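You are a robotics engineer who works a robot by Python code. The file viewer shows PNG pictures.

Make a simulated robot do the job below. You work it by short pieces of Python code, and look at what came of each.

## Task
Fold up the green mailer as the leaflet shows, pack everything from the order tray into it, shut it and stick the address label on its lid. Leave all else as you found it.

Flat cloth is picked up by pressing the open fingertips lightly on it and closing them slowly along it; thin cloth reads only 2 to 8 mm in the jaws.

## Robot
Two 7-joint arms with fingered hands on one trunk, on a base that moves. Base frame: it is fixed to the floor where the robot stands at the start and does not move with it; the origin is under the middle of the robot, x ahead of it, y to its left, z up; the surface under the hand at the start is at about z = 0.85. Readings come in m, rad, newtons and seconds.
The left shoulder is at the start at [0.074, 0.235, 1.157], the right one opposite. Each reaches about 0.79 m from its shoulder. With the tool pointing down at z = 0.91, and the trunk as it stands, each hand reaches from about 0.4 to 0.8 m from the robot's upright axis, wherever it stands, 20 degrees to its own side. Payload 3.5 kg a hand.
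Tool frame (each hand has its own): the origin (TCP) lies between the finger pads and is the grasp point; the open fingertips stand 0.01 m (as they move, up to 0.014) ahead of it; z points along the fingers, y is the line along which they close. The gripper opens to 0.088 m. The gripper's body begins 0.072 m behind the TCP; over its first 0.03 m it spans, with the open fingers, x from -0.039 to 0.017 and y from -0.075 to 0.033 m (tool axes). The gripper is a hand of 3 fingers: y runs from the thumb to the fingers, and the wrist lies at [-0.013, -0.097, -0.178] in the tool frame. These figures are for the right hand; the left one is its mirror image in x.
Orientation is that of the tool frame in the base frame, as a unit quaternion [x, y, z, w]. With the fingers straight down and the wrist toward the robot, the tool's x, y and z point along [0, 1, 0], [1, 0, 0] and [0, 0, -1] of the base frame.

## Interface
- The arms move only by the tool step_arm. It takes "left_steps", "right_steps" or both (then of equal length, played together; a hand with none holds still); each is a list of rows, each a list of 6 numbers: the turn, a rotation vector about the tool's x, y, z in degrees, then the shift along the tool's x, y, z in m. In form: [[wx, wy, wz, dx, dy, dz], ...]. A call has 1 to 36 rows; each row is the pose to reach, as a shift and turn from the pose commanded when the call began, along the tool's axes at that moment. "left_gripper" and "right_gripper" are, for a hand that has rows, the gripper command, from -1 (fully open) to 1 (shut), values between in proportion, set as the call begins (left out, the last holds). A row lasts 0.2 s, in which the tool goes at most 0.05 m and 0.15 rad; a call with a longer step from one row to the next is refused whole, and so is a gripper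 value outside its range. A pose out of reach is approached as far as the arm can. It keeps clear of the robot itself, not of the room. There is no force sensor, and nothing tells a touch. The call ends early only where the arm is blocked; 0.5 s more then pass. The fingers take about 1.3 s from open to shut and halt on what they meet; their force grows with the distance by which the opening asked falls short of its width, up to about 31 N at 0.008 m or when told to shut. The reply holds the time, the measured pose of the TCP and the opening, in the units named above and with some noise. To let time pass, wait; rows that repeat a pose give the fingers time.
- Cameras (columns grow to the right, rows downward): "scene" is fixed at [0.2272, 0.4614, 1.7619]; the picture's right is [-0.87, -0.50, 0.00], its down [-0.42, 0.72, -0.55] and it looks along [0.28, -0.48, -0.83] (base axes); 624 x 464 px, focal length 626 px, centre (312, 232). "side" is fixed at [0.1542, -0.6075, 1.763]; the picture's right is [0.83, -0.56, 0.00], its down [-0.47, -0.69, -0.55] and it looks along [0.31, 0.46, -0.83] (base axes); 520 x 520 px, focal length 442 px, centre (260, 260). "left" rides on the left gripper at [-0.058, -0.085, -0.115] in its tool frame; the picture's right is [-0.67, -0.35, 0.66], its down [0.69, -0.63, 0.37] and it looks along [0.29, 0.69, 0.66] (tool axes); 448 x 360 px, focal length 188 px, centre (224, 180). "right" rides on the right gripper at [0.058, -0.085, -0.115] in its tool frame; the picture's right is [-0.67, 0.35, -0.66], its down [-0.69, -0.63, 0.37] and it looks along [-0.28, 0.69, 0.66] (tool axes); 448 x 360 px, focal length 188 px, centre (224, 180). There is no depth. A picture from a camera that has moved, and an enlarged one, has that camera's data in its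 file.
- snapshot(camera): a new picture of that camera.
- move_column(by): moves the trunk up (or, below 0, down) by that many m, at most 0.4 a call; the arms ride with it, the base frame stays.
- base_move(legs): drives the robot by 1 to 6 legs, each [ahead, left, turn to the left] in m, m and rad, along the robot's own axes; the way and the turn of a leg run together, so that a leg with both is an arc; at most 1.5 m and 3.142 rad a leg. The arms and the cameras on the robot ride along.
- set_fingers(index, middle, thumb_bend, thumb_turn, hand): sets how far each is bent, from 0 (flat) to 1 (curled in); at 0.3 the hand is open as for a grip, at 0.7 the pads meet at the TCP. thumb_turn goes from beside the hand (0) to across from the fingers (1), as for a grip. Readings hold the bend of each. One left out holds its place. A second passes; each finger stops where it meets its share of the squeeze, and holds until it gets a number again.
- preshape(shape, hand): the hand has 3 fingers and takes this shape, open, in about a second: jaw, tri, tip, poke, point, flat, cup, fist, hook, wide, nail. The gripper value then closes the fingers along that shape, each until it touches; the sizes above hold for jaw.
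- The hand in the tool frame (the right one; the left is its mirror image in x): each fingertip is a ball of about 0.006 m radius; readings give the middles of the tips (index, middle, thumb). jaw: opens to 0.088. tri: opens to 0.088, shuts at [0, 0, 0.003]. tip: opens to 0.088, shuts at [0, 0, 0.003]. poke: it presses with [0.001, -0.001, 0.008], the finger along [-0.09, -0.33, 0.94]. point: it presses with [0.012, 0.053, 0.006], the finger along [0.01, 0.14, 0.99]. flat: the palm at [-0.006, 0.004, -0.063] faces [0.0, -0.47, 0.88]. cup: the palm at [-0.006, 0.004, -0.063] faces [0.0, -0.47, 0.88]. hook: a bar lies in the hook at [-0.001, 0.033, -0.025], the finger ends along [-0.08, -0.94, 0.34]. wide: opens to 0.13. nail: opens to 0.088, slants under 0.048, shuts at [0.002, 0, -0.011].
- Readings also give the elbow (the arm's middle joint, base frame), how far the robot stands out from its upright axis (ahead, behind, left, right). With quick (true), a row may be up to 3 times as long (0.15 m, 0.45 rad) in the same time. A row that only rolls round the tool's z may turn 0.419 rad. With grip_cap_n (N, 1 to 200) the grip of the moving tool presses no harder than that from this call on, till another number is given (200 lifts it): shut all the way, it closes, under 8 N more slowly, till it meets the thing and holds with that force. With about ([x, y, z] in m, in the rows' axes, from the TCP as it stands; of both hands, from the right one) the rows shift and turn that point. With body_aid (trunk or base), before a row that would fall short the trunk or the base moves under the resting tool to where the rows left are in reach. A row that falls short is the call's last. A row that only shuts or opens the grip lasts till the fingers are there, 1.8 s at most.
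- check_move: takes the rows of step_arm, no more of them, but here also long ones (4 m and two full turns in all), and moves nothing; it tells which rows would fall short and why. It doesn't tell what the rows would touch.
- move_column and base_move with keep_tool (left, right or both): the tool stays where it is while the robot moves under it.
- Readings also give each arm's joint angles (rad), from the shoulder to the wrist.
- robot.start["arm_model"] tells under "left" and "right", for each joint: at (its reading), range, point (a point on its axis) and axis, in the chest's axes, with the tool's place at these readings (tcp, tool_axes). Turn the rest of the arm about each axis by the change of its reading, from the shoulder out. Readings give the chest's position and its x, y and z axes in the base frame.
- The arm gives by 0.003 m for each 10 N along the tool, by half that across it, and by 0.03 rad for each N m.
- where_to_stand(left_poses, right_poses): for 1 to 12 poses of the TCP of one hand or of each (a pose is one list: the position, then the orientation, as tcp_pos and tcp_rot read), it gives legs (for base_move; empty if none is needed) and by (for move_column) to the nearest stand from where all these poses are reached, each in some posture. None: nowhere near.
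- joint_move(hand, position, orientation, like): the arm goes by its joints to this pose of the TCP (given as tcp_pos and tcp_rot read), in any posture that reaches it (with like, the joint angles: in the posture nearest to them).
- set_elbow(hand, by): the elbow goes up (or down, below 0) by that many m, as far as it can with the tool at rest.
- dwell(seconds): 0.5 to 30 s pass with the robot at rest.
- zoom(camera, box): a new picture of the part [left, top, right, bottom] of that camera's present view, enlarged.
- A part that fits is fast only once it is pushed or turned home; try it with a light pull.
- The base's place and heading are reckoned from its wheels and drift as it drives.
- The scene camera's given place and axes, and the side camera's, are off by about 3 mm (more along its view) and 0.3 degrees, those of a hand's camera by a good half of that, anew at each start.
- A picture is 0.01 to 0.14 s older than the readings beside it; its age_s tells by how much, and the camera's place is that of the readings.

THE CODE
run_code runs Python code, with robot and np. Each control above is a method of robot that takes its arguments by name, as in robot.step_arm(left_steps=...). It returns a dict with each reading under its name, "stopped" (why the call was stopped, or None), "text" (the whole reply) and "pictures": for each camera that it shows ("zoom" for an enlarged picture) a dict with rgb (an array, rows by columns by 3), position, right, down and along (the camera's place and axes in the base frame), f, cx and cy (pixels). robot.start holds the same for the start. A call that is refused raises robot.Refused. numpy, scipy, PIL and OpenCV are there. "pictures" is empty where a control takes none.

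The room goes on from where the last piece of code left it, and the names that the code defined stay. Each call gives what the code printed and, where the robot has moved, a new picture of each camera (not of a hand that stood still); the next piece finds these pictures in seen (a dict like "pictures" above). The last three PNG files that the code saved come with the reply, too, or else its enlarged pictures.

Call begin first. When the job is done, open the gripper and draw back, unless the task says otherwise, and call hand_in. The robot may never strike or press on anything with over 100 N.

Request:
begin()

```text
The code runs in /workdir/runs/start0.
time: 0.0
left_tcp_pos: [0.5077, 0.1309, 1.0688]
left_tcp_rot: [0.707, 0.707, -0.001, 0.0]
left_grip_width: 0.0876
left_shape: jaw
left_bend: [0.3, 0.3, 0.3, 0.97]
left_fingertips: [[-0.0055, 0.049, 0.0017], [0.009, 0.0507, 0.0034], [0.0001, -0.0502, 0.0012]]
left_joint angles: [1.436, 0.981, -0.836, 2.037, 1.777, -2.093, 1.941]
left_elbow: [0.3233, 0.4069, 1.1578]
right_tcp_pos: [0.4979, -0.259, 1.0869]
right_tcp_rot: [0.707, 0.707, 0.0, -0.001]
right_grip_width: 0.0873
right_shape: jaw
right_bend: [0.3, 0.3, 0.3, 0.97]
right_fingertips: [[0.0047, 0.0487, 0.0018], [-0.0096, 0.0505, 0.0026], [-0.0006, -0.0507, 0.0007]]
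right_joint angles: [1.007, 1.03, -0.211, 2.072, 1.923, -2.384, 1.703]
right_elbow: [0.2731, -0.4515, 1.0832]
trunk travel left (down, up): [-0.225, 0.23]
robot x, y, heading: [-0.0011, 0.0005, 0.001]
stands out: [0.572, 0.23, 0.473, 0.532]
chest position: [0.0156, -0.0006, 1.1474]
chest axes: [[0.9897, 0.0001, -0.1431], [0.0, 1.0, 0.0004], [0.1431, -0.0004, 0.9897]]
at 0 s; pictures: scene, right, left, side
```

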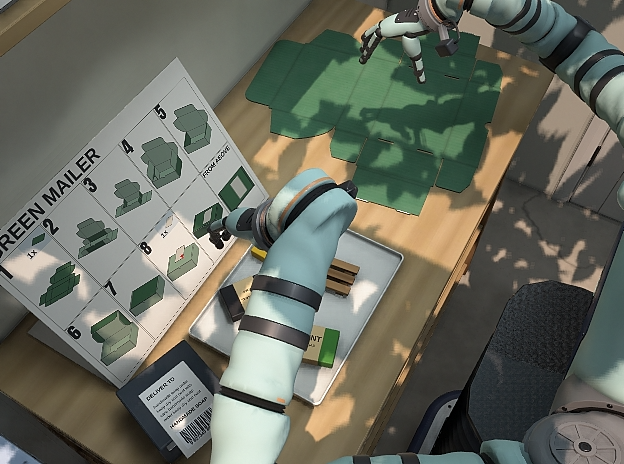

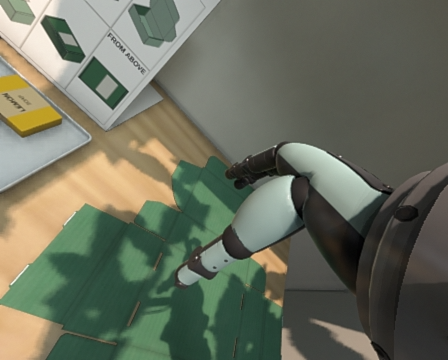

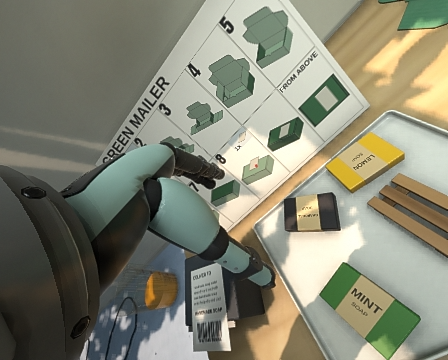

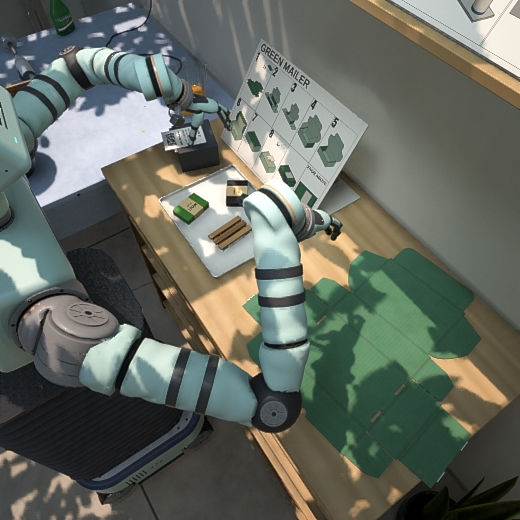

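```python
import os
from PIL import Image
print(robot.start.keys())
print(robot.start['arm_model'])
def save(p,name,scale=1):
    im=Image.fromarray(p['rgb'] if isinstance(p,dict) else p)
    if scale!=1: im=im.resize((int(im.width*scale),int(im.height*scale)),Image.LANCZOS)
    im.save(name)
r=robot.zoom(camera='scene',box=[0,50,280,390]); print(r['text']); print(r['pictures'].keys(), r['pictures']['zoom']['rgb'].shape)
save(r['pictures']['zoom'],'z1.png')
r=robot.zoom(camera='left',box=[90,0,380,240])
save(r['pictures']['zoom'],'z2.png')
r=robot.zoom(camera='side',box=[215,30,375,220])
save(r['pictures']['zoom'],'z3.png')
```

```text
dict_keys(['stopped', 'text', 'time', 'left_tcp_pos', 'left_tcp_rot', 'left_grip_width', 'left_shape', 'left_bend', 'left_fingertips', 'left_joint angles', 'left_elbow', 'right_tcp_pos', 'right_tcp_rot', 'right_grip_width', 'right_shape', 'right_bend', 'right_fingertips', 'right_joint angles', 'right_elbow', 'trunk travel left (down, up)', 'robot x, y, heading', 'stands out', 'chest position', 'chest axes', 'pictures', 'arm_model'])
{'left': {'at': [1.43623, 0.9807, -0.83549, 2.0368, 1.77692, -2.09178, 1.94098], 'range': [[-1.15192, 2.96706], [-0.40143, 2.56563], [-2.56563, 2.56563], [0.03491, 2.51327], [-2.86234, 2.86234], [-2.86234, 2.86234], [-3.00197, 3.00197]], 'point': [[0.036, 0.1735, 0.0007], [0.0557, 0.2358, 0.0172], [0.1252, 0.2929, 0.0253], [0.3034, 0.405, 0.0557], [0.3438, 0.3264, 0.0929], [0.3723, 0.1447, 0.1558], [0.4114, 0.1447, 0.1172]], 'axis': [[0.0009, -0.9555, -0.2952], [0.131, -0.2925, 0.9473], [-0.7699, -0.632, -0.0887], [0.3219, -0.2645, -0.9091], [-0.1464, 0.9347, -0.3238], [-0.9231, 0.3132, -0.223], [-0.7115, 0.0003, 0.7027]], 'slides': [False, False, False, False, False, False, False], 'tcp': [0.494, 0.1319, -0.006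], 'tool_axes': [[0.0, 1.0, -0.0004], [0.9894, 0.0, 0.1453], [0.1453, -0.0004, -0.9894]]}, 'right': {'at': [1.00688, 1.02922, -0.21084, 2.0724, 1.92318, -2.38377, 1.70274], 'range': [[-1.15192, 2.96706], [-0.40143, 2.56563], [-2.56563, 2.56563], [0.03491, 2.51327], [-2.86234, 2.86234], [-2.86234, 2.86234], [-3.00197, 3.00197]], 'point': [[0.036, -0.1726, 0.0009], [0.0528, -0.2372, 0.0098], [0.1098, -0.3054, -0.0066], [0.2612, -0.4537, -0.0254], [0.3094, -0.4046, 0.0414], [0.3593, -0.2708, 0.1733], [0.3984, -0.2708, 0.1347]], 'axis': [[-0.0011, -0.9552, 0.2959], [-0.5318, -0.25, -0.8091], [0.6308, -0.7544, -0.1815], [-0.4412, -0.5411, 0.7159], [0.2563, 0.6886, 0.6784], [0.959, 0.1138, 0.2595], [0.7117, -0.0004, -0.7025]], 'slides': [False, False, False, False, False, False, False], 'tcp': [0.481, -0.2582, 0.0115], 'tool_axes': [[0.0003, 1.0, -0.0004], [0.9894, -0.0002, 0.1456], [0.1455, -0.0004, -0.9894]]}}
1.36 times; it has an f, cx and cy of its own
dict_keys(['zoom']) (464, 624, 3)
at 0 s; pictures: z1.png, z2.png, z3.png
```

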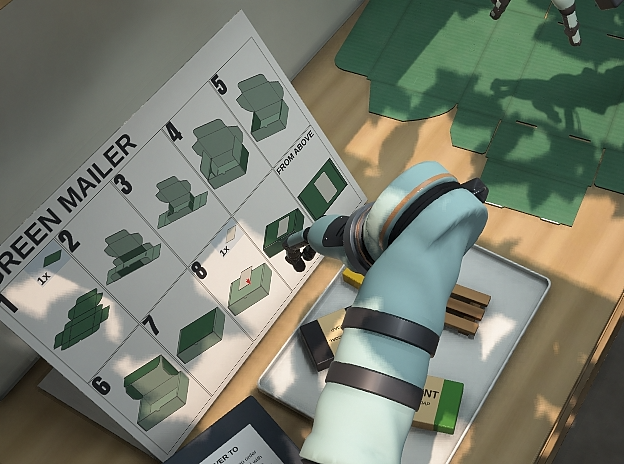

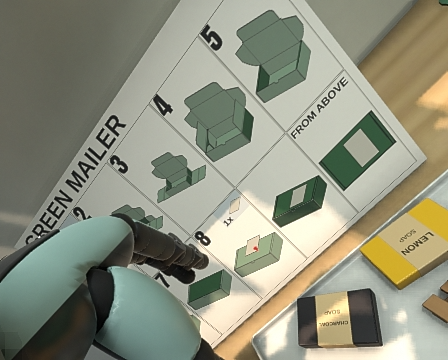

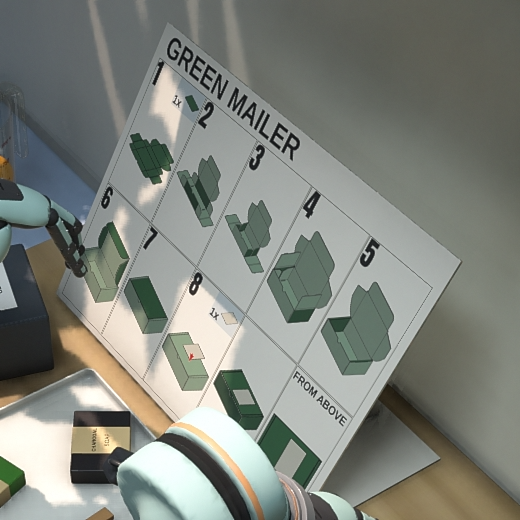

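```python
import cv2
def zoom(cam,box):
    return robot.zoom(camera=cam,box=[int(b) for b in box])['pictures']['zoom']
def proj(p,X):
    X=np.asarray(X,float); d=X-np.array(p['position'])
    z=d@np.array(p['along'])
    return np.stack([p['cx']+p['f']*(d@np.array(p['right']))/z, p['cy']+p['f']*(d@np.array(p['down']))/z],-1)
def ray(p,u,v):
    d=np.array(p['along'])+np.array(p['right'])*(u-p['cx'])/p['f']+np.array(p['down'])*(v-p['cy'])/p['f']
    return np.array(p['position']),d/np.linalg.norm(d)
def onz(p,u,v,z):
    o,d=ray(p,u,v); return o+d*(z-o[2])/d[2]
def tri(obs):
    A=np.zeros((3,3));b=np.zeros(3)
    for p,u,v in obs:
        o,d=ray(p,u,v);M=np.eye(3)-np.outer(d,d);A+=M;b+=M@o
    X=np.linalg.solve(A,b)
    return X,[np.round(proj(p,X)-[u,v],1) for p,u,v in obs]
def rot(img,ang):
    return np.array(Image.fromarray(img).rotate(ang,resample=Image.BICUBIC,expand=True))
a=zoom('scene',[25,205,135,315]);b=zoom('scene',[100,125,200,225]);c=zoom('scene',[135,90,225,190])
for n,p in zip('abc',[a,b,c]): save(rot(p['rgb'],-40),n+'.png',1.4)
```

```text
at 0 s; pictures: a.png, b.png, c.png
```

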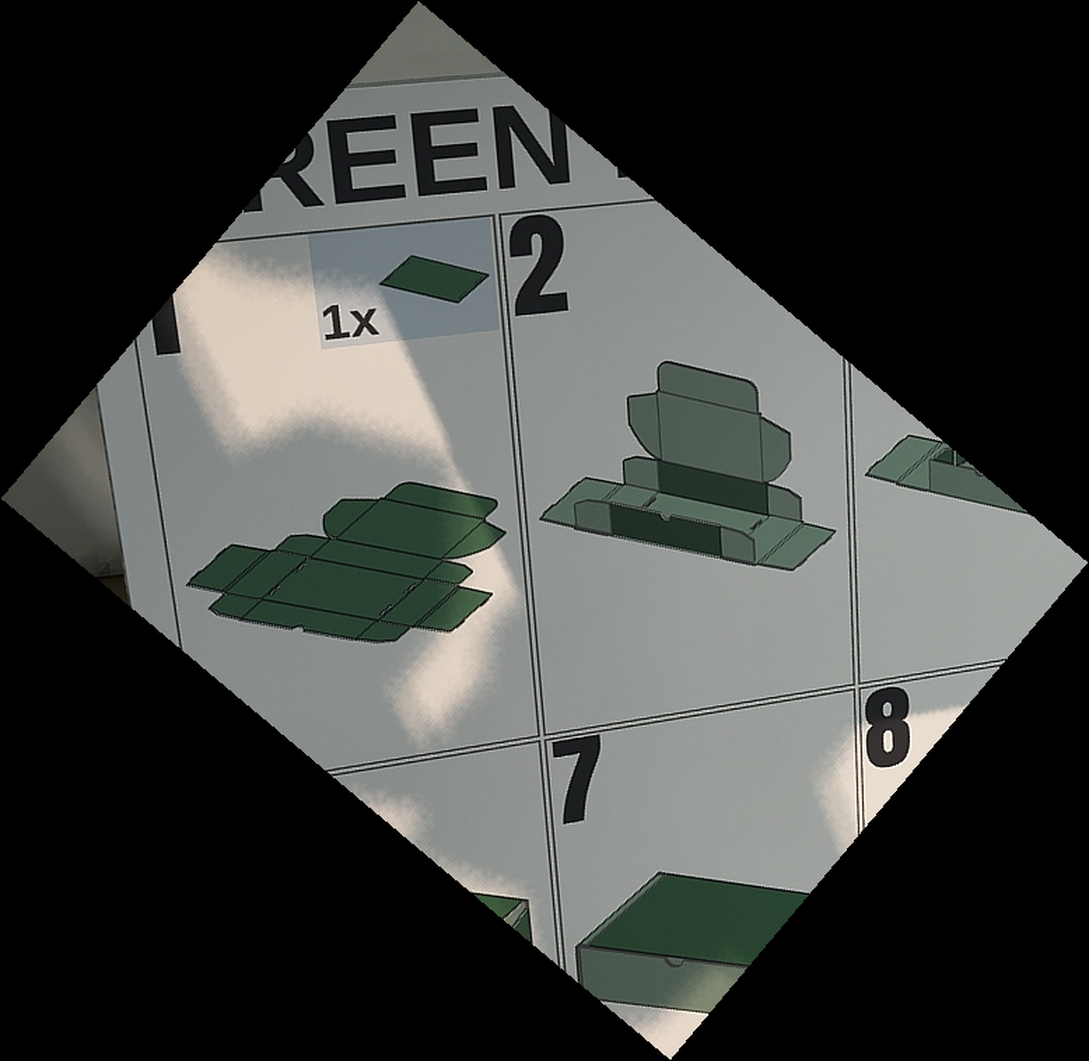

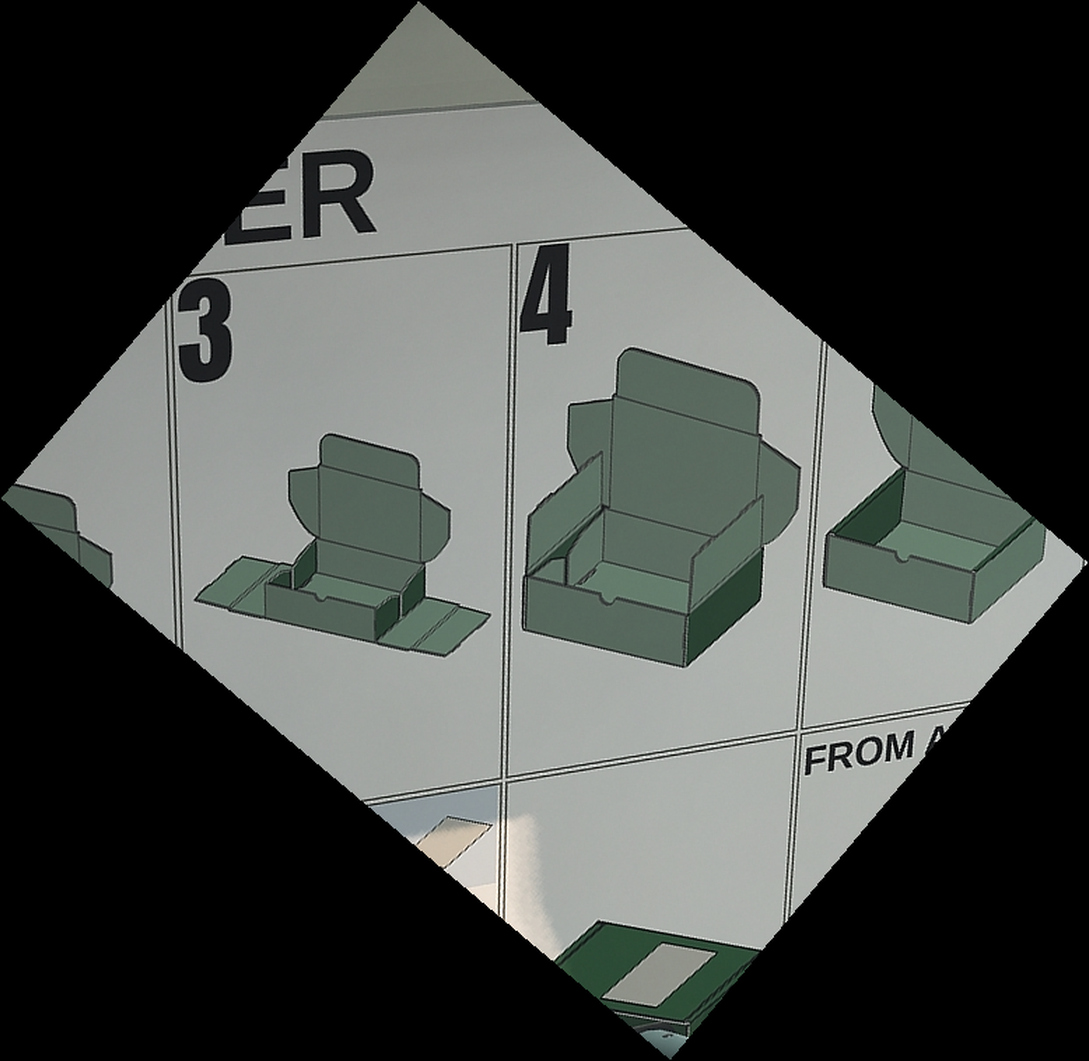

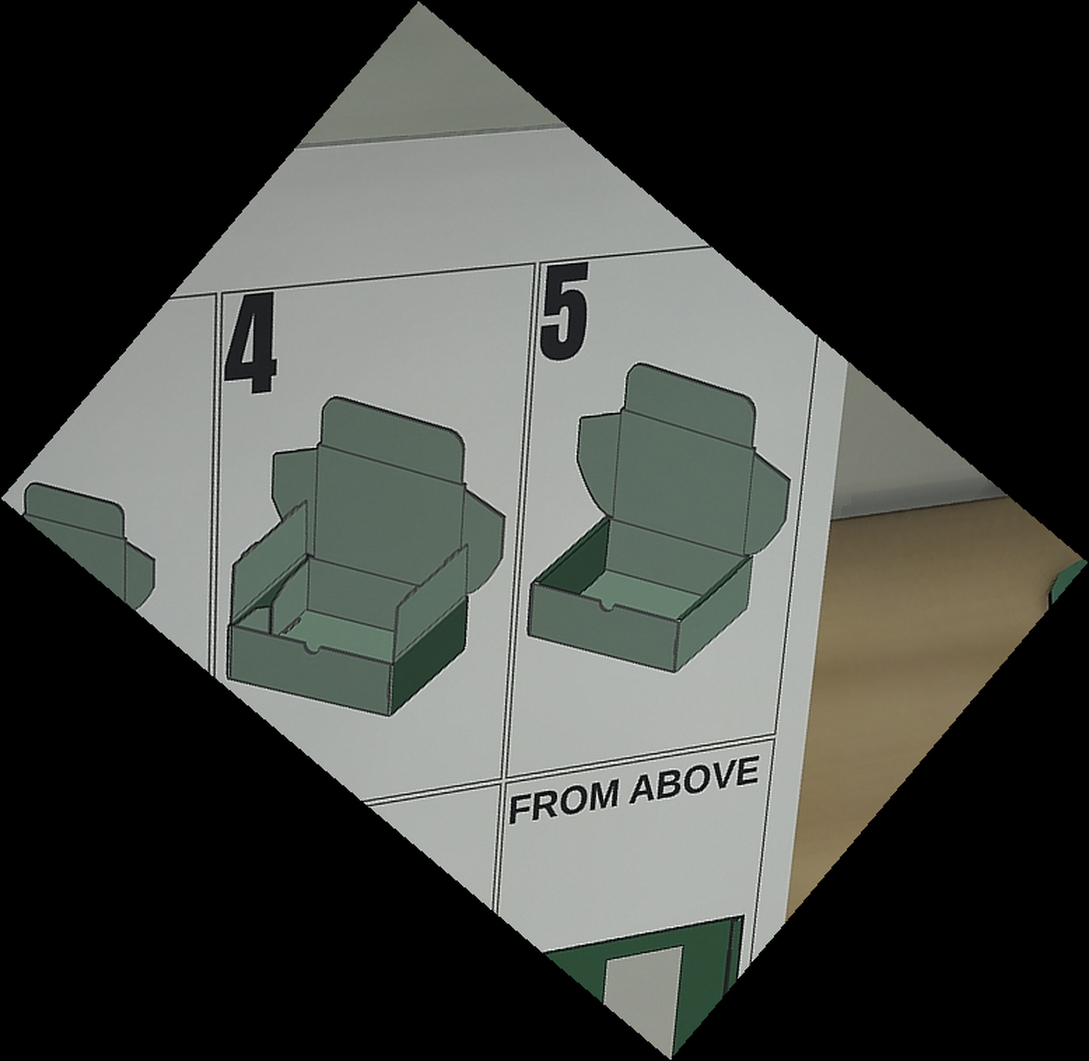

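```python
a=zoom('scene',[70,290,160,380]);b=zoom('scene',[120,215,220,320]);c=zoom('left',[255,70,365,160])
for n,p,an in zip('abc',[a,b,c],[-40,-40,-45]): save(rot(p['rgb'],an),n+'.png',1.4)
```

```text
at 0 s; pictures: a.png, b.png, c.png
```

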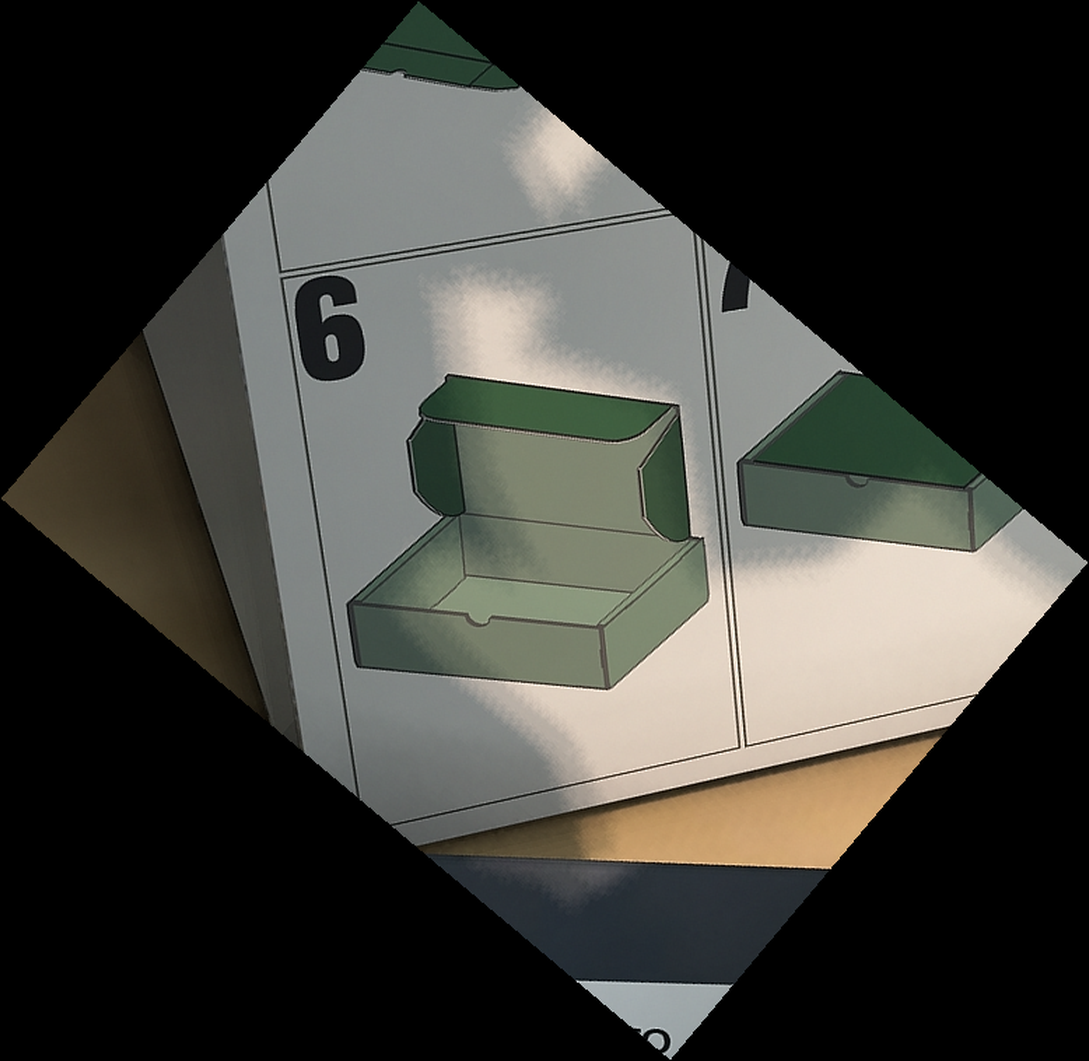

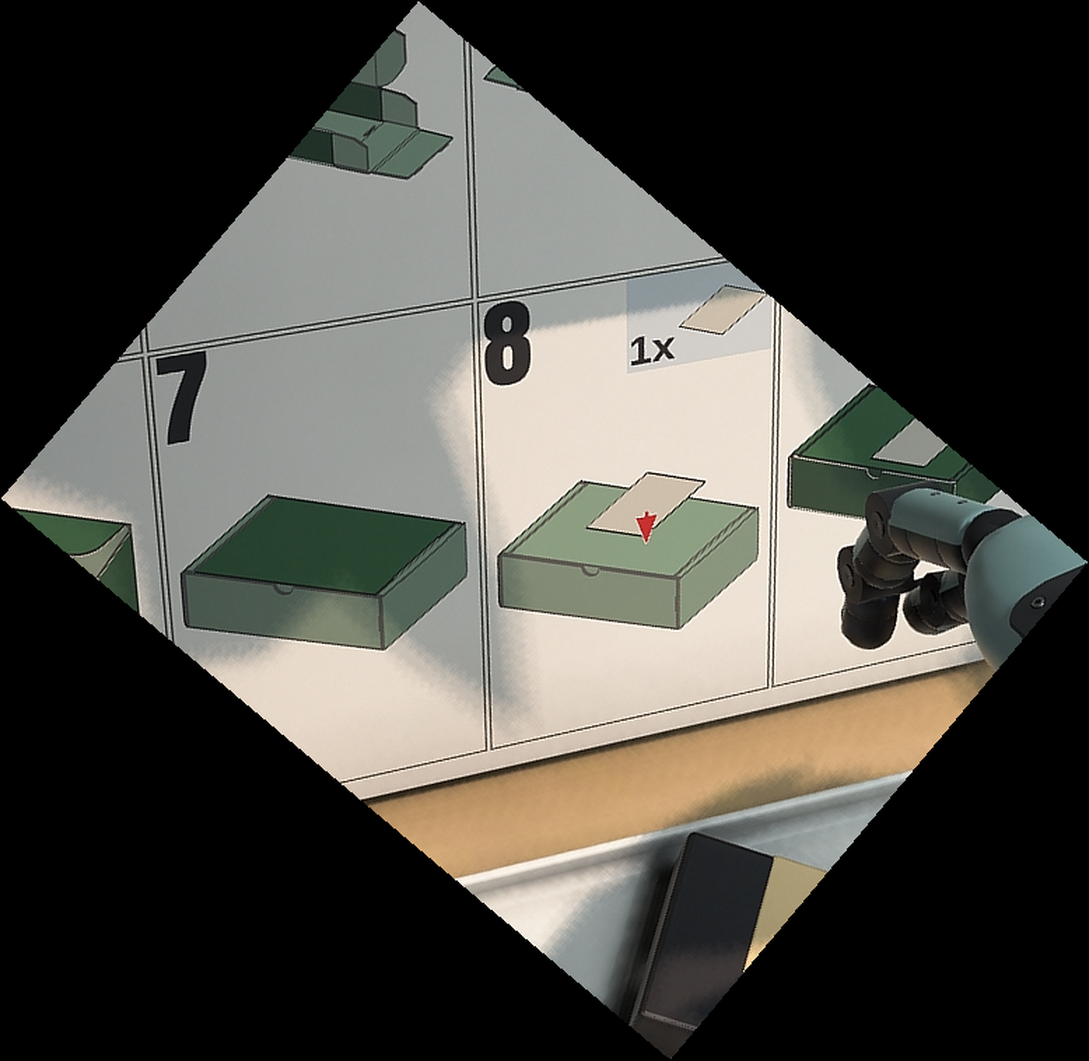

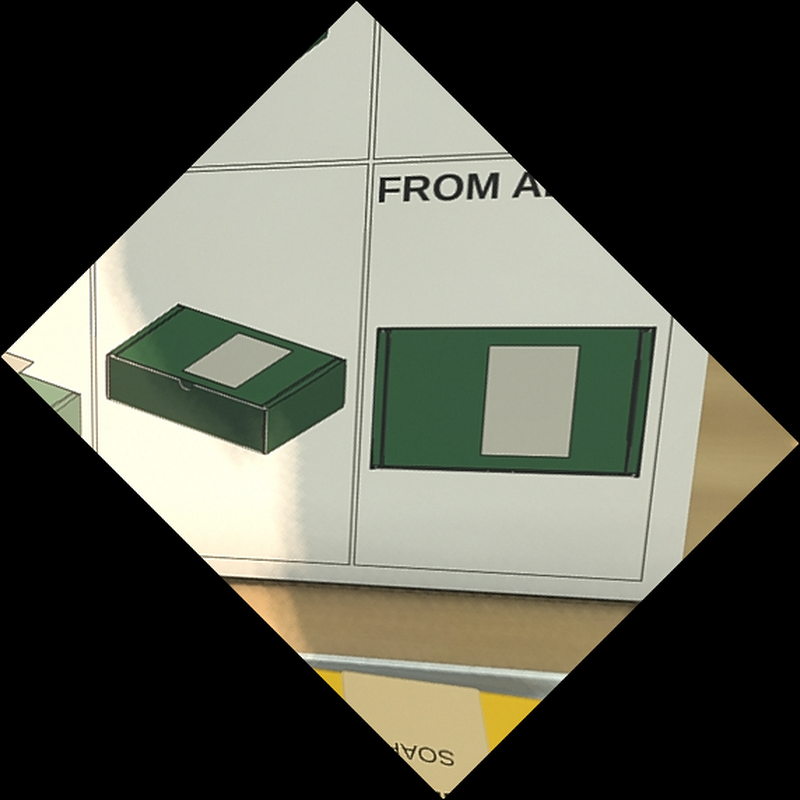

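```python
from PIL import ImageDraw
def ortho(p,xr,yr,z,s=2000,grid=0.05):
    # image: up = +x, left = +y
    W=int((yr[1]-yr[0])*s);H=int((xr[1]-xr[0])*s)
    X=xr[1]-(np.arange(H)+.5)/s;Y=yr[1]-(np.arange(W)+.5)/s
    P=np.stack(np.broadcast_arrays(X[:,None],Y[None,:],z),-1)
    uv=proj(p,P).astype(np.float32)-0.5
    im=cv2.remap(p['rgb'],uv[...,0],uv[...,1],cv2.INTER_CUBIC)
    im=Image.fromarray(im);d=ImageDraw.Draw(im,'RGBA')
    if grid:
        for x in np.arange(np.ceil(xr[0]/grid)*grid,xr[1],grid):
            v=(xr[1]-x)*s;d.line([(0,v),(W,v)],fill=(255,255,0,60));d.text((2,v),'%.2f'%x,fill=(255,0,0))
        for y in np.arange(np.ceil(yr[0]/grid)*grid,yr[1],grid):
            u=(yr[1]-y)*s;d.line([(u,0),(u,H)],fill=(255,255,0,60));d.text((u,2),'%.2f'%y,fill=(255,0,0))
    return np.array(im)
S=robot.start['pictures']
save(ortho(S['scene'],(0.2,0.9),(-0.75,0.55),0.85,1000),'a.png')
save(ortho(S['side'],(0.2,0.9),(-0.75,0.55),0.85,1000),'b.png')
save(ortho(S['right'],(0.2,0.9),(-0.75,0.55),0.85,1000),'c.png')
```

```text
at 0 s; pictures: a.png, b.png, c.png
```

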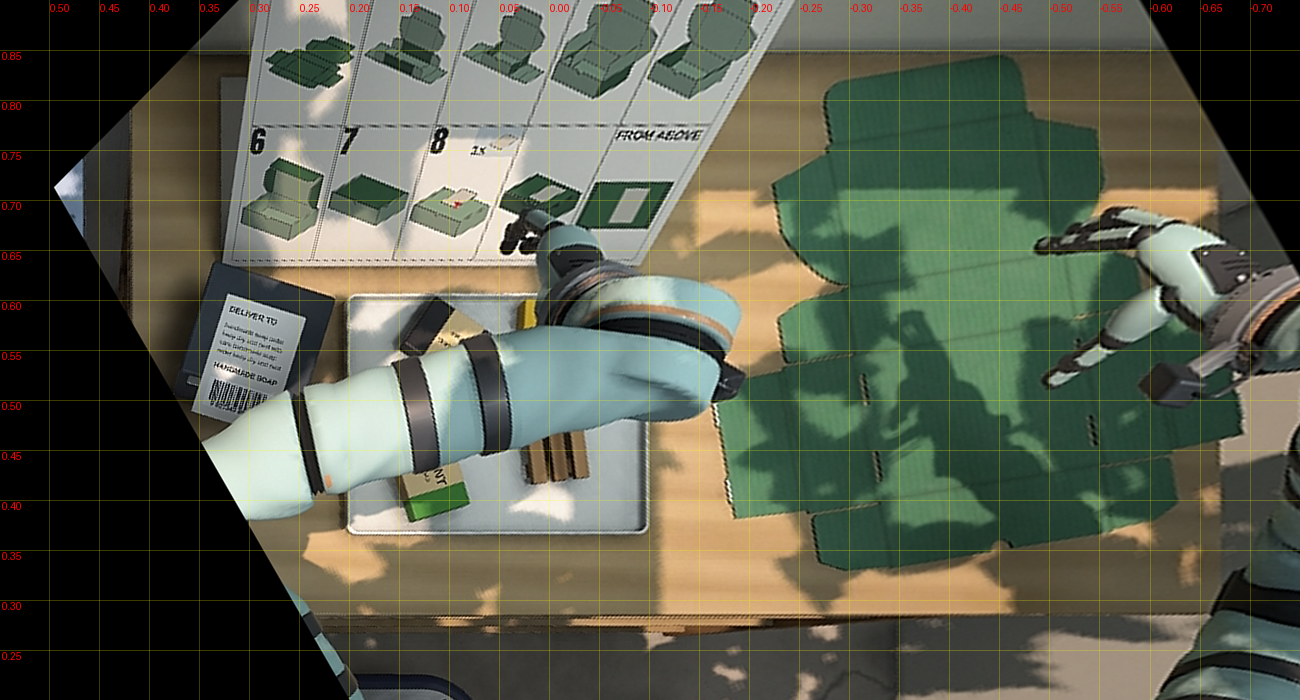

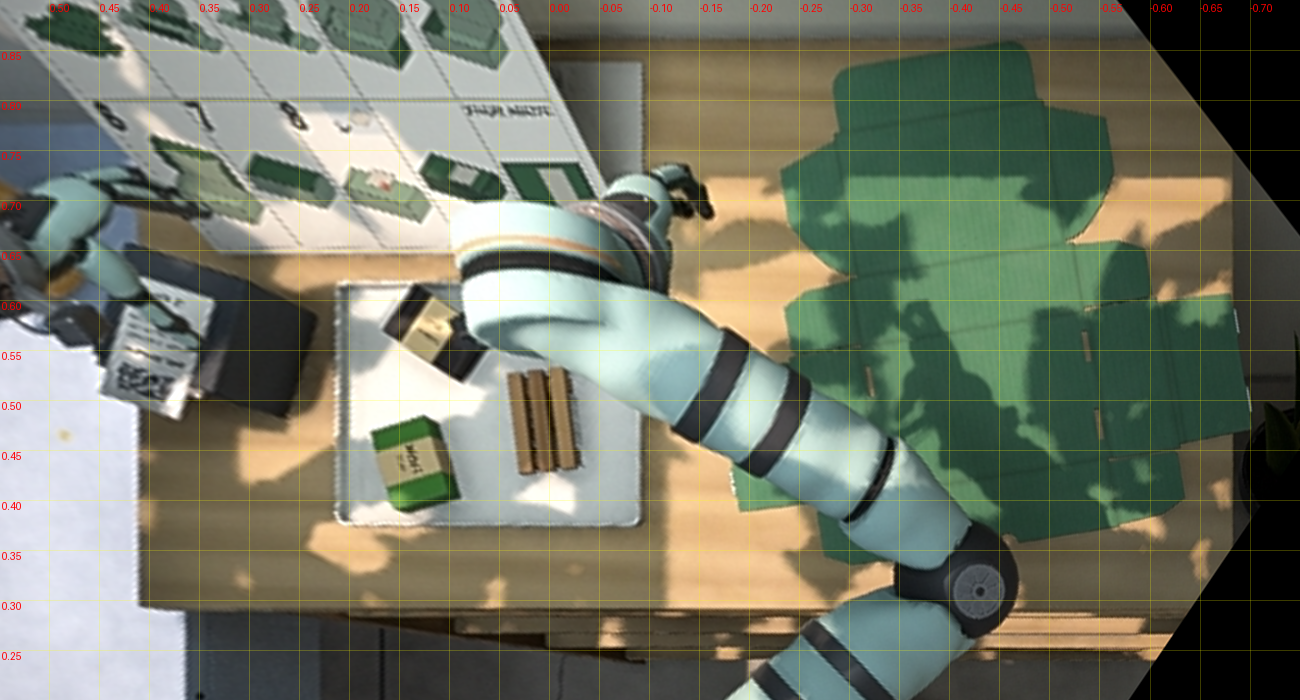

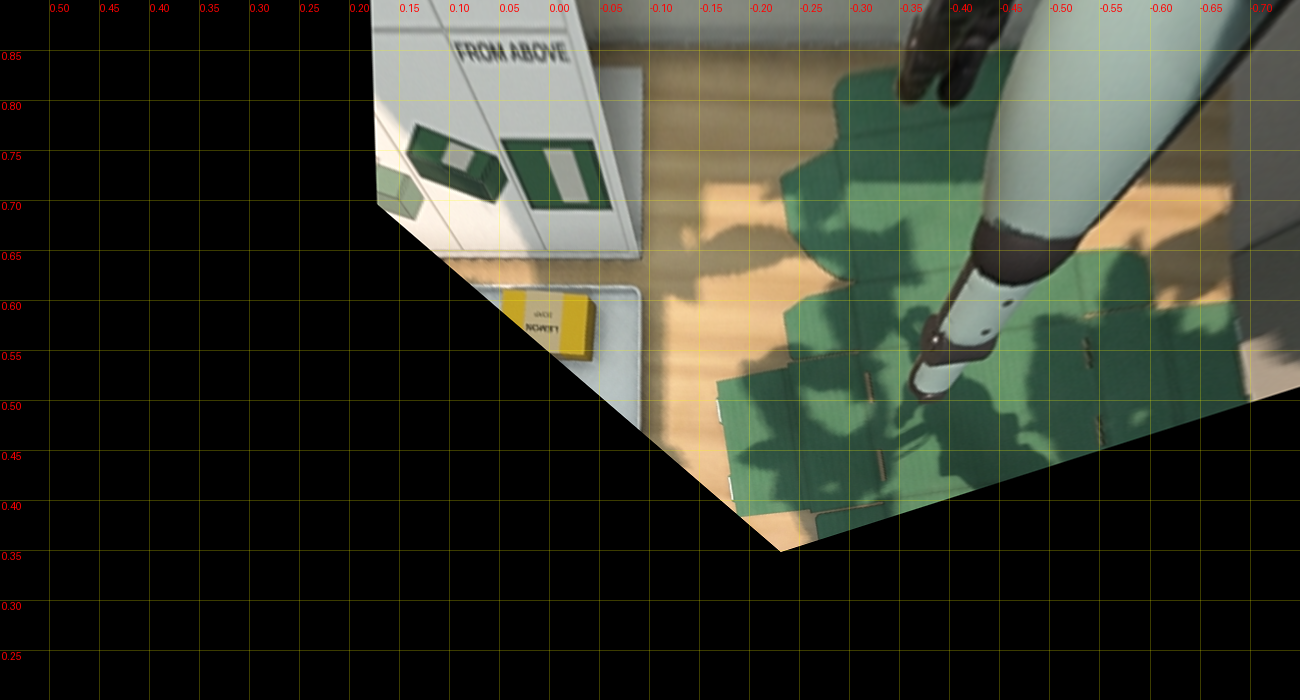

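```python
a=zoom('scene',[320,110,500,230]);b=zoom('scene',[340,0,470,95]);c=zoom('side',[340,360,490,510])
for n,p in zip('abc',[a,b,c]): save(p,n+'.png',1.6)
```

```text
at 0 s; pictures: a.png, b.png, c.png
```

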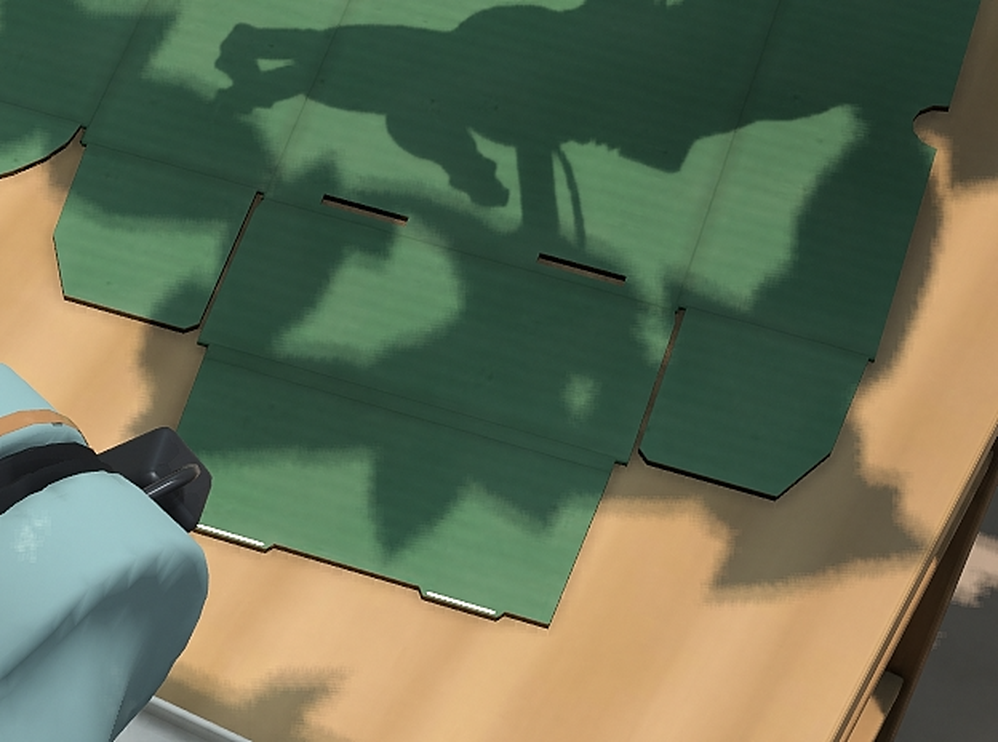

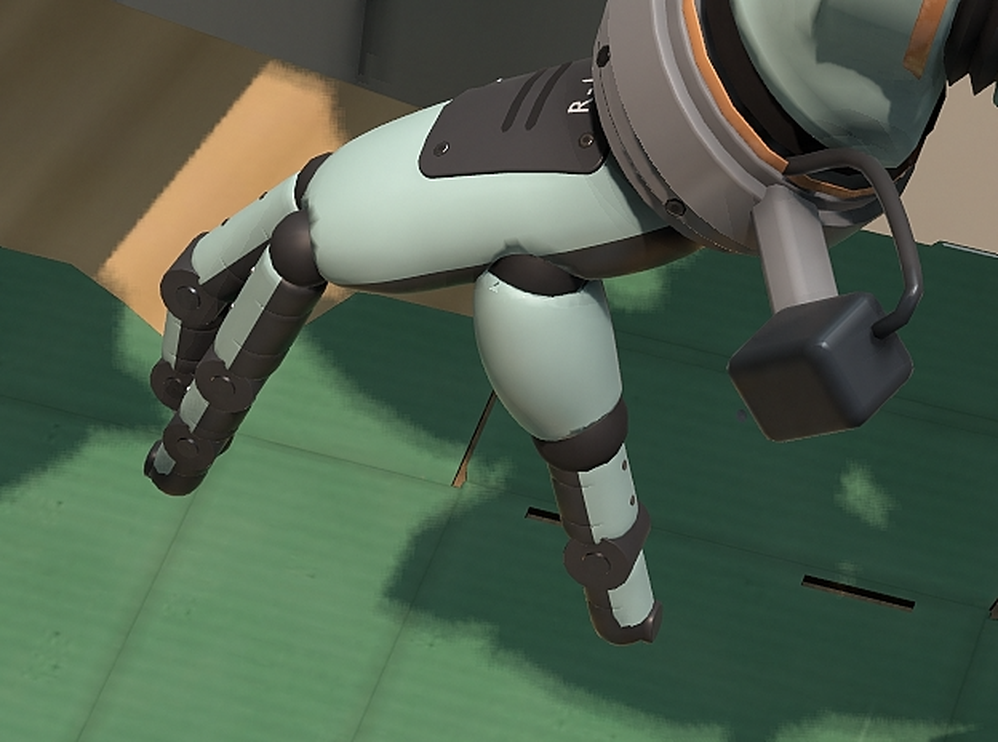

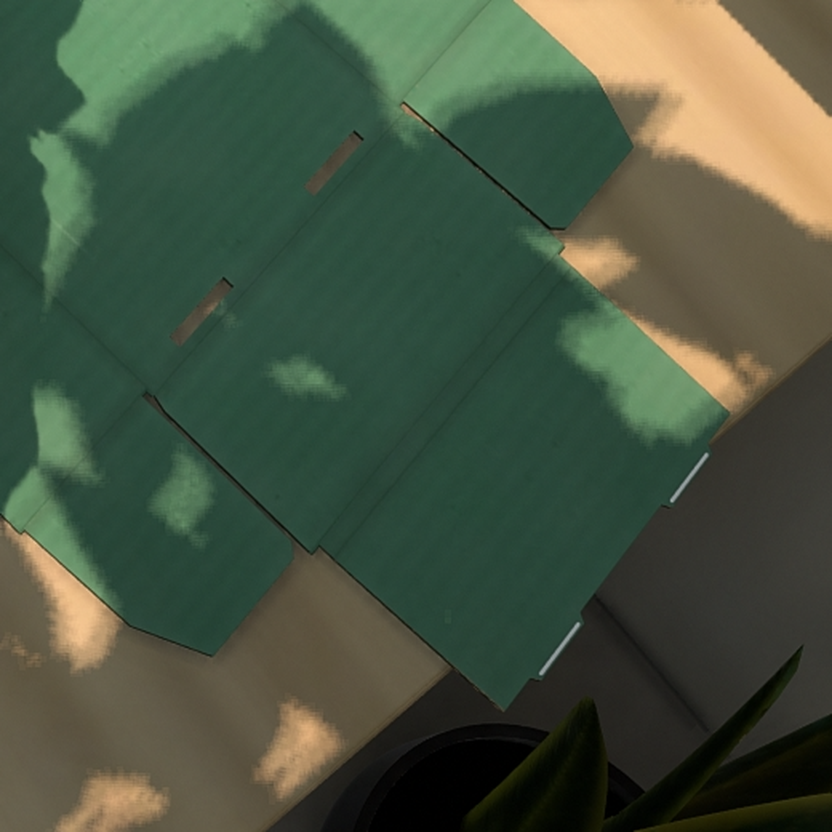

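```python
from scipy.spatial.transform import Rotation as Rot, Slerp
np.set_printoptions(precision=4,suppress=True)
last=dict(robot.start)
cmd={}
def sync(h=None):
    for k in ([h] if h else ['left','right']):
        cmd[k]=(np.array(last[k+'_tcp_pos']),Rot.from_quat(last[k+'_tcp_rot']))
sync()
def upd(r):
    global last
    last={**last,**{k:v for k,v in r.items() if k!='pictures'}}
    if r.get('stopped'): print('STOPPED:',r['stopped'])
    return r
def meas(h): return np.array(last[h+'_tcp_pos']),Rot.from_quat(last[h+'_tcp_rot'])
def tips(h):
    p,R=meas(h); return p+R.apply(np.array(last[h+'_fingertips']))
def frame(z,y):
    z=np.array(z,float);z/=np.linalg.norm(z);y=np.array(y,float);y-=z*(y@z);y/=np.linalg.norm(y)
    return Rot.from_matrix(np.stack([np.cross(y,z),y,z],1))
DOWN=frame([0,0,-1],[1,0,0])
def Rz(a): return Rot.from_euler('z',a,degrees=True)
def Rx(a): return Rot.from_euler('x',a,degrees=True)
def Ry(a): return Rot.from_euler('y',a,degrees=True)
def interp(a,b,t):
    return a[0]+(b[0]-a[0])*t, Rot.from_rotvec((b[1]*a[1].inv()).as_rotvec()*t)*a[1]
def rows_of(h,poses):
    p0,R0=cmd[h]
    return [list(map(float,np.r_[np.degrees((R0.inv()*R).as_rotvec()),R0.inv().apply(p-p0)])) for p,R in poses]
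def dense(paths,step,astep):
    n=max(len(v) for v in paths.values())
    cur={h:cmd[h] for h in paths};out={h:[] for h in paths}
    for i in range(n):
        tg={}
        for h,v in paths.items():
            w=v[min(i,len(v)-1)]
            tg[h]=(np.array(cur[h][0] if w[0] is None else w[0],float),cur[h][1] if w[1] is None else w[1])
        k=max(max(np.linalg.norm(tg[h][0]-cur[h][0])/step,(tg[h][1]*cur[h][1].inv()).magnitude()/astep) for h in paths)
        k=max(1,int(np.ceil(k-1e-6)))
        for j in range(1,k+1):
            for h in paths: out[h].append(interp(cur[h],tg[h],j/k))
        cur=tg
    return out
def go(left=None,right=None,step=0.03,astep=0.12,hold=1,quiet=False,**kw):
    paths={h:(v if isinstance(v,list) else [v]) for h,v in (('left',left),('right',right)) if v is not None}
    out=dense(paths,step,astep)
    for h in out: out[h]+=[out[h][-1]]*hold
    n=len(next(iter(out.values())))
    for i in range(0,n,36):
        args={h+'_steps':rows_of(h,out[h][i:i+36]) for h in out}
        r=upd(robot.step_arm(**args,**kw))
        if r.get('stopped'):
            for h in out: sync(h)
            print(r['text'][:600]);return False
        for h in out: cmd[h]=out[h][i:i+36][-1]
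    if not quiet:
        for h in out:
            p,R=meas(h);print(h,'at',p,'err mm',np.round((p-cmd[h][0])*1000,1),'ang %.1f'%np.degrees((R*cmd[h][1].inv()).magnitude()),'w',last[h+'_grip_width'])
    return True
def check(left=None,right=None):
    paths={h:(v if isinstance(v,list) else [v]) for h,v in (('left',left),('right',right)) if v is not None}
    r=robot.check_move(**{h+'_steps':rows_of(h,[(np.array(p,float),R) for p,R in v]) for h,v in paths.items()})
    return r['text']
for z in (0,0.3,0.5,0.7): print(z,onz(S['side'],440,500,z),onz(S['side'],485,478,z))
print('base corners',onz(S['side'],205,425,0.1),onz(S['side'],110,497,0.1),onz(S['scene'],450,395,0.15),onz(S['scene'],545,283,0.3))
print(check(right=([0.5,-0.4,0.95],DOWN)))
save(zoom('side',[0,230,290,520]),'a.png',1.5)
save(zoom('scene',[380,0,624,464]),'b.png',1.5)
```

```text
0 [ 0.7656 -0.8339  0.    ] [ 0.9521 -0.876   0.    ]
0.3 [ 0.6616 -0.7954  0.3   ] [ 0.8164 -0.8303  0.3   ]
0.5 [ 0.5922 -0.7697  0.5   ] [ 0.7258 -0.7998  0.5   ]
0.7 [ 0.5229 -0.744   0.7   ] [ 0.6353 -0.7694  0.7   ]
base corners [ 0.207  -0.1758  0.1   ] [-0.171  -0.1977  0.1   ] [ 0.1876 -0.1975  0.15  ] [ 0.0927 -0.5446  0.3   ]
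every row is in reach
right fingertips at the last pose, as now bent (base frame): [[0.547, -0.395, 0.95], [0.548, -0.409, 0.95], [0.448, -0.4, 0.951]]
at 0 s; pictures: scene, side, a.png, b.png
```

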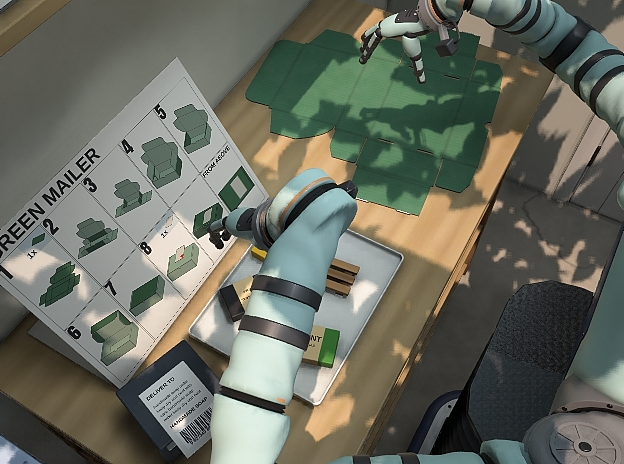

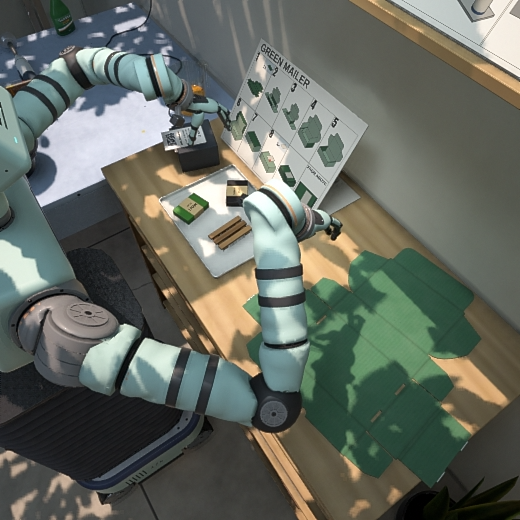

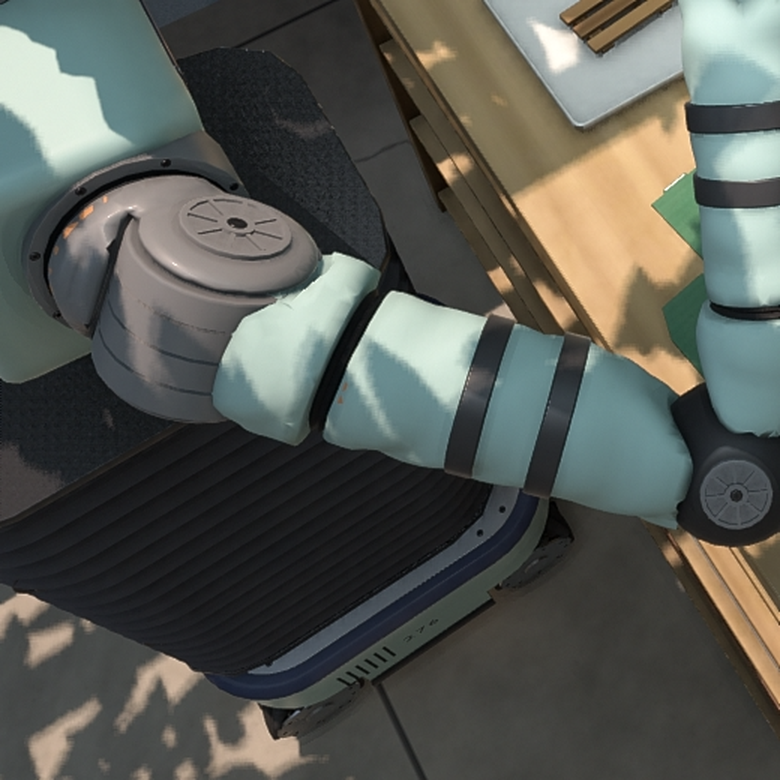

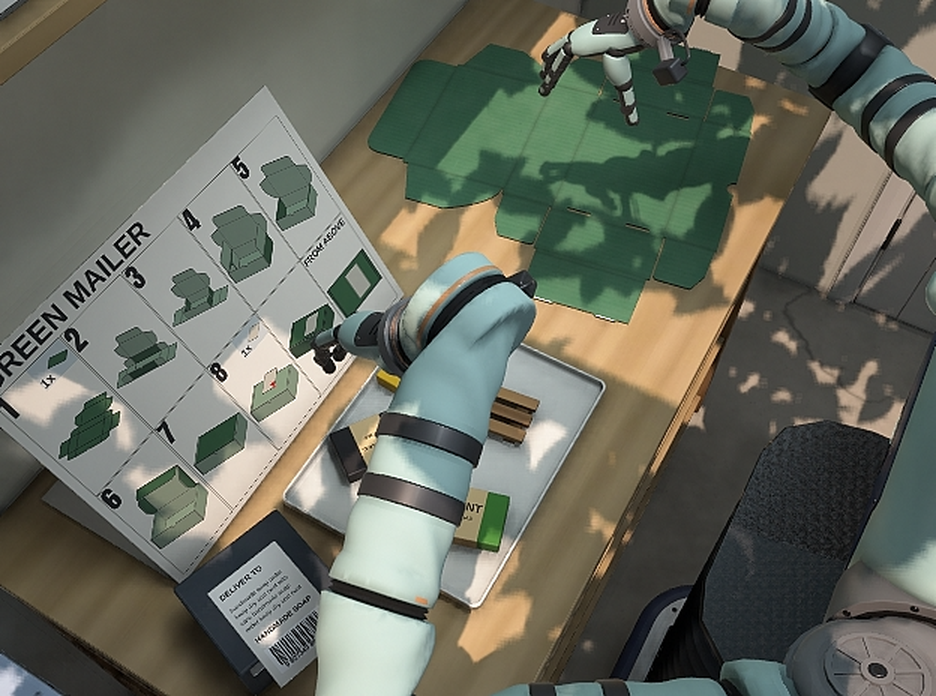

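```python
print(check(right=([0.40,-0.10,1.12],DOWN)))
go(right=([0.42,-0.10,1.12],DOWN))
def ortho_m(ps,O,ang,ur,vr,s=2500,grid=0.05):
    # plane through O, u axis turned by ang from +x ; image up=+u, left=+v
    W=int((vr[1]-vr[0])*s);H=int((ur[1]-ur[0])*s)
    U=ur[1]-(np.arange(H)+.5)/s;V=vr[1]-(np.arange(W)+.5)/s
    P=np.stack(np.broadcast_arrays(U[:,None],V[None,:],0.),-1)@Rz(ang).as_matrix().T+np.array(O)
    out=np.zeros((H,W,3),np.uint8)
    for p in ps:
        uv=proj(p,P).astype(np.float32)-0.5
        h,w=p['rgb'].shape[:2]
        m=(uv[...,0]>0)&(uv[...,0]<w-1)&(uv[...,1]>0)&(uv[...,1]<h-1)&(((P-np.array(p['position']))@np.array(p['along']))>0)
        im=cv2.remap(p['rgb'],uv[...,0],uv[...,1],cv2.INTER_CUBIC);out[m]=im[m]
    im=Image.fromarray(out);d=ImageDraw.Draw(im,'RGBA')
    if grid:
        for x in np.arange(np.ceil(ur[0]/grid)*grid,ur[1],grid):
            v=(ur[1]-x)*s;d.line([(0,v),(W,v)],fill=(255,255,0,50));d.text((2,v),'%.2f'%x,fill=(255,0,0))
        for y in np.arange(np.ceil(vr[0]/grid)*grid,vr[1],grid):
            u=(vr[1]-y)*s;d.line([(u,0),(u,H)],fill=(255,255,0,50));d.text((u,2),'%.2f'%y,fill=(255,0,0))
    return np.array(im)
side_m=[zoom('side',[x,y,x+100,y+100]) for x in (235,320,405) for y in (235,320,405)]
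save(ortho_m(side_m,[0.497,-0.437,0.853],-9.5,(-0.16,0.38),(-0.28,0.28),2500,0),'a.png')
```

```text
every row is in reach
right fingertips at the last pose, as now bent (base frame): [[0.447, -0.095, 1.12], [0.448, -0.109, 1.119], [0.348, -0.1, 1.121]]
right at [ 0.4181 -0.0989  1.1221] err mm [-1.9  1.1  2.1] ang 0.1 w 0.0874
at 3 s; pictures: scene, right, side, a.png
```

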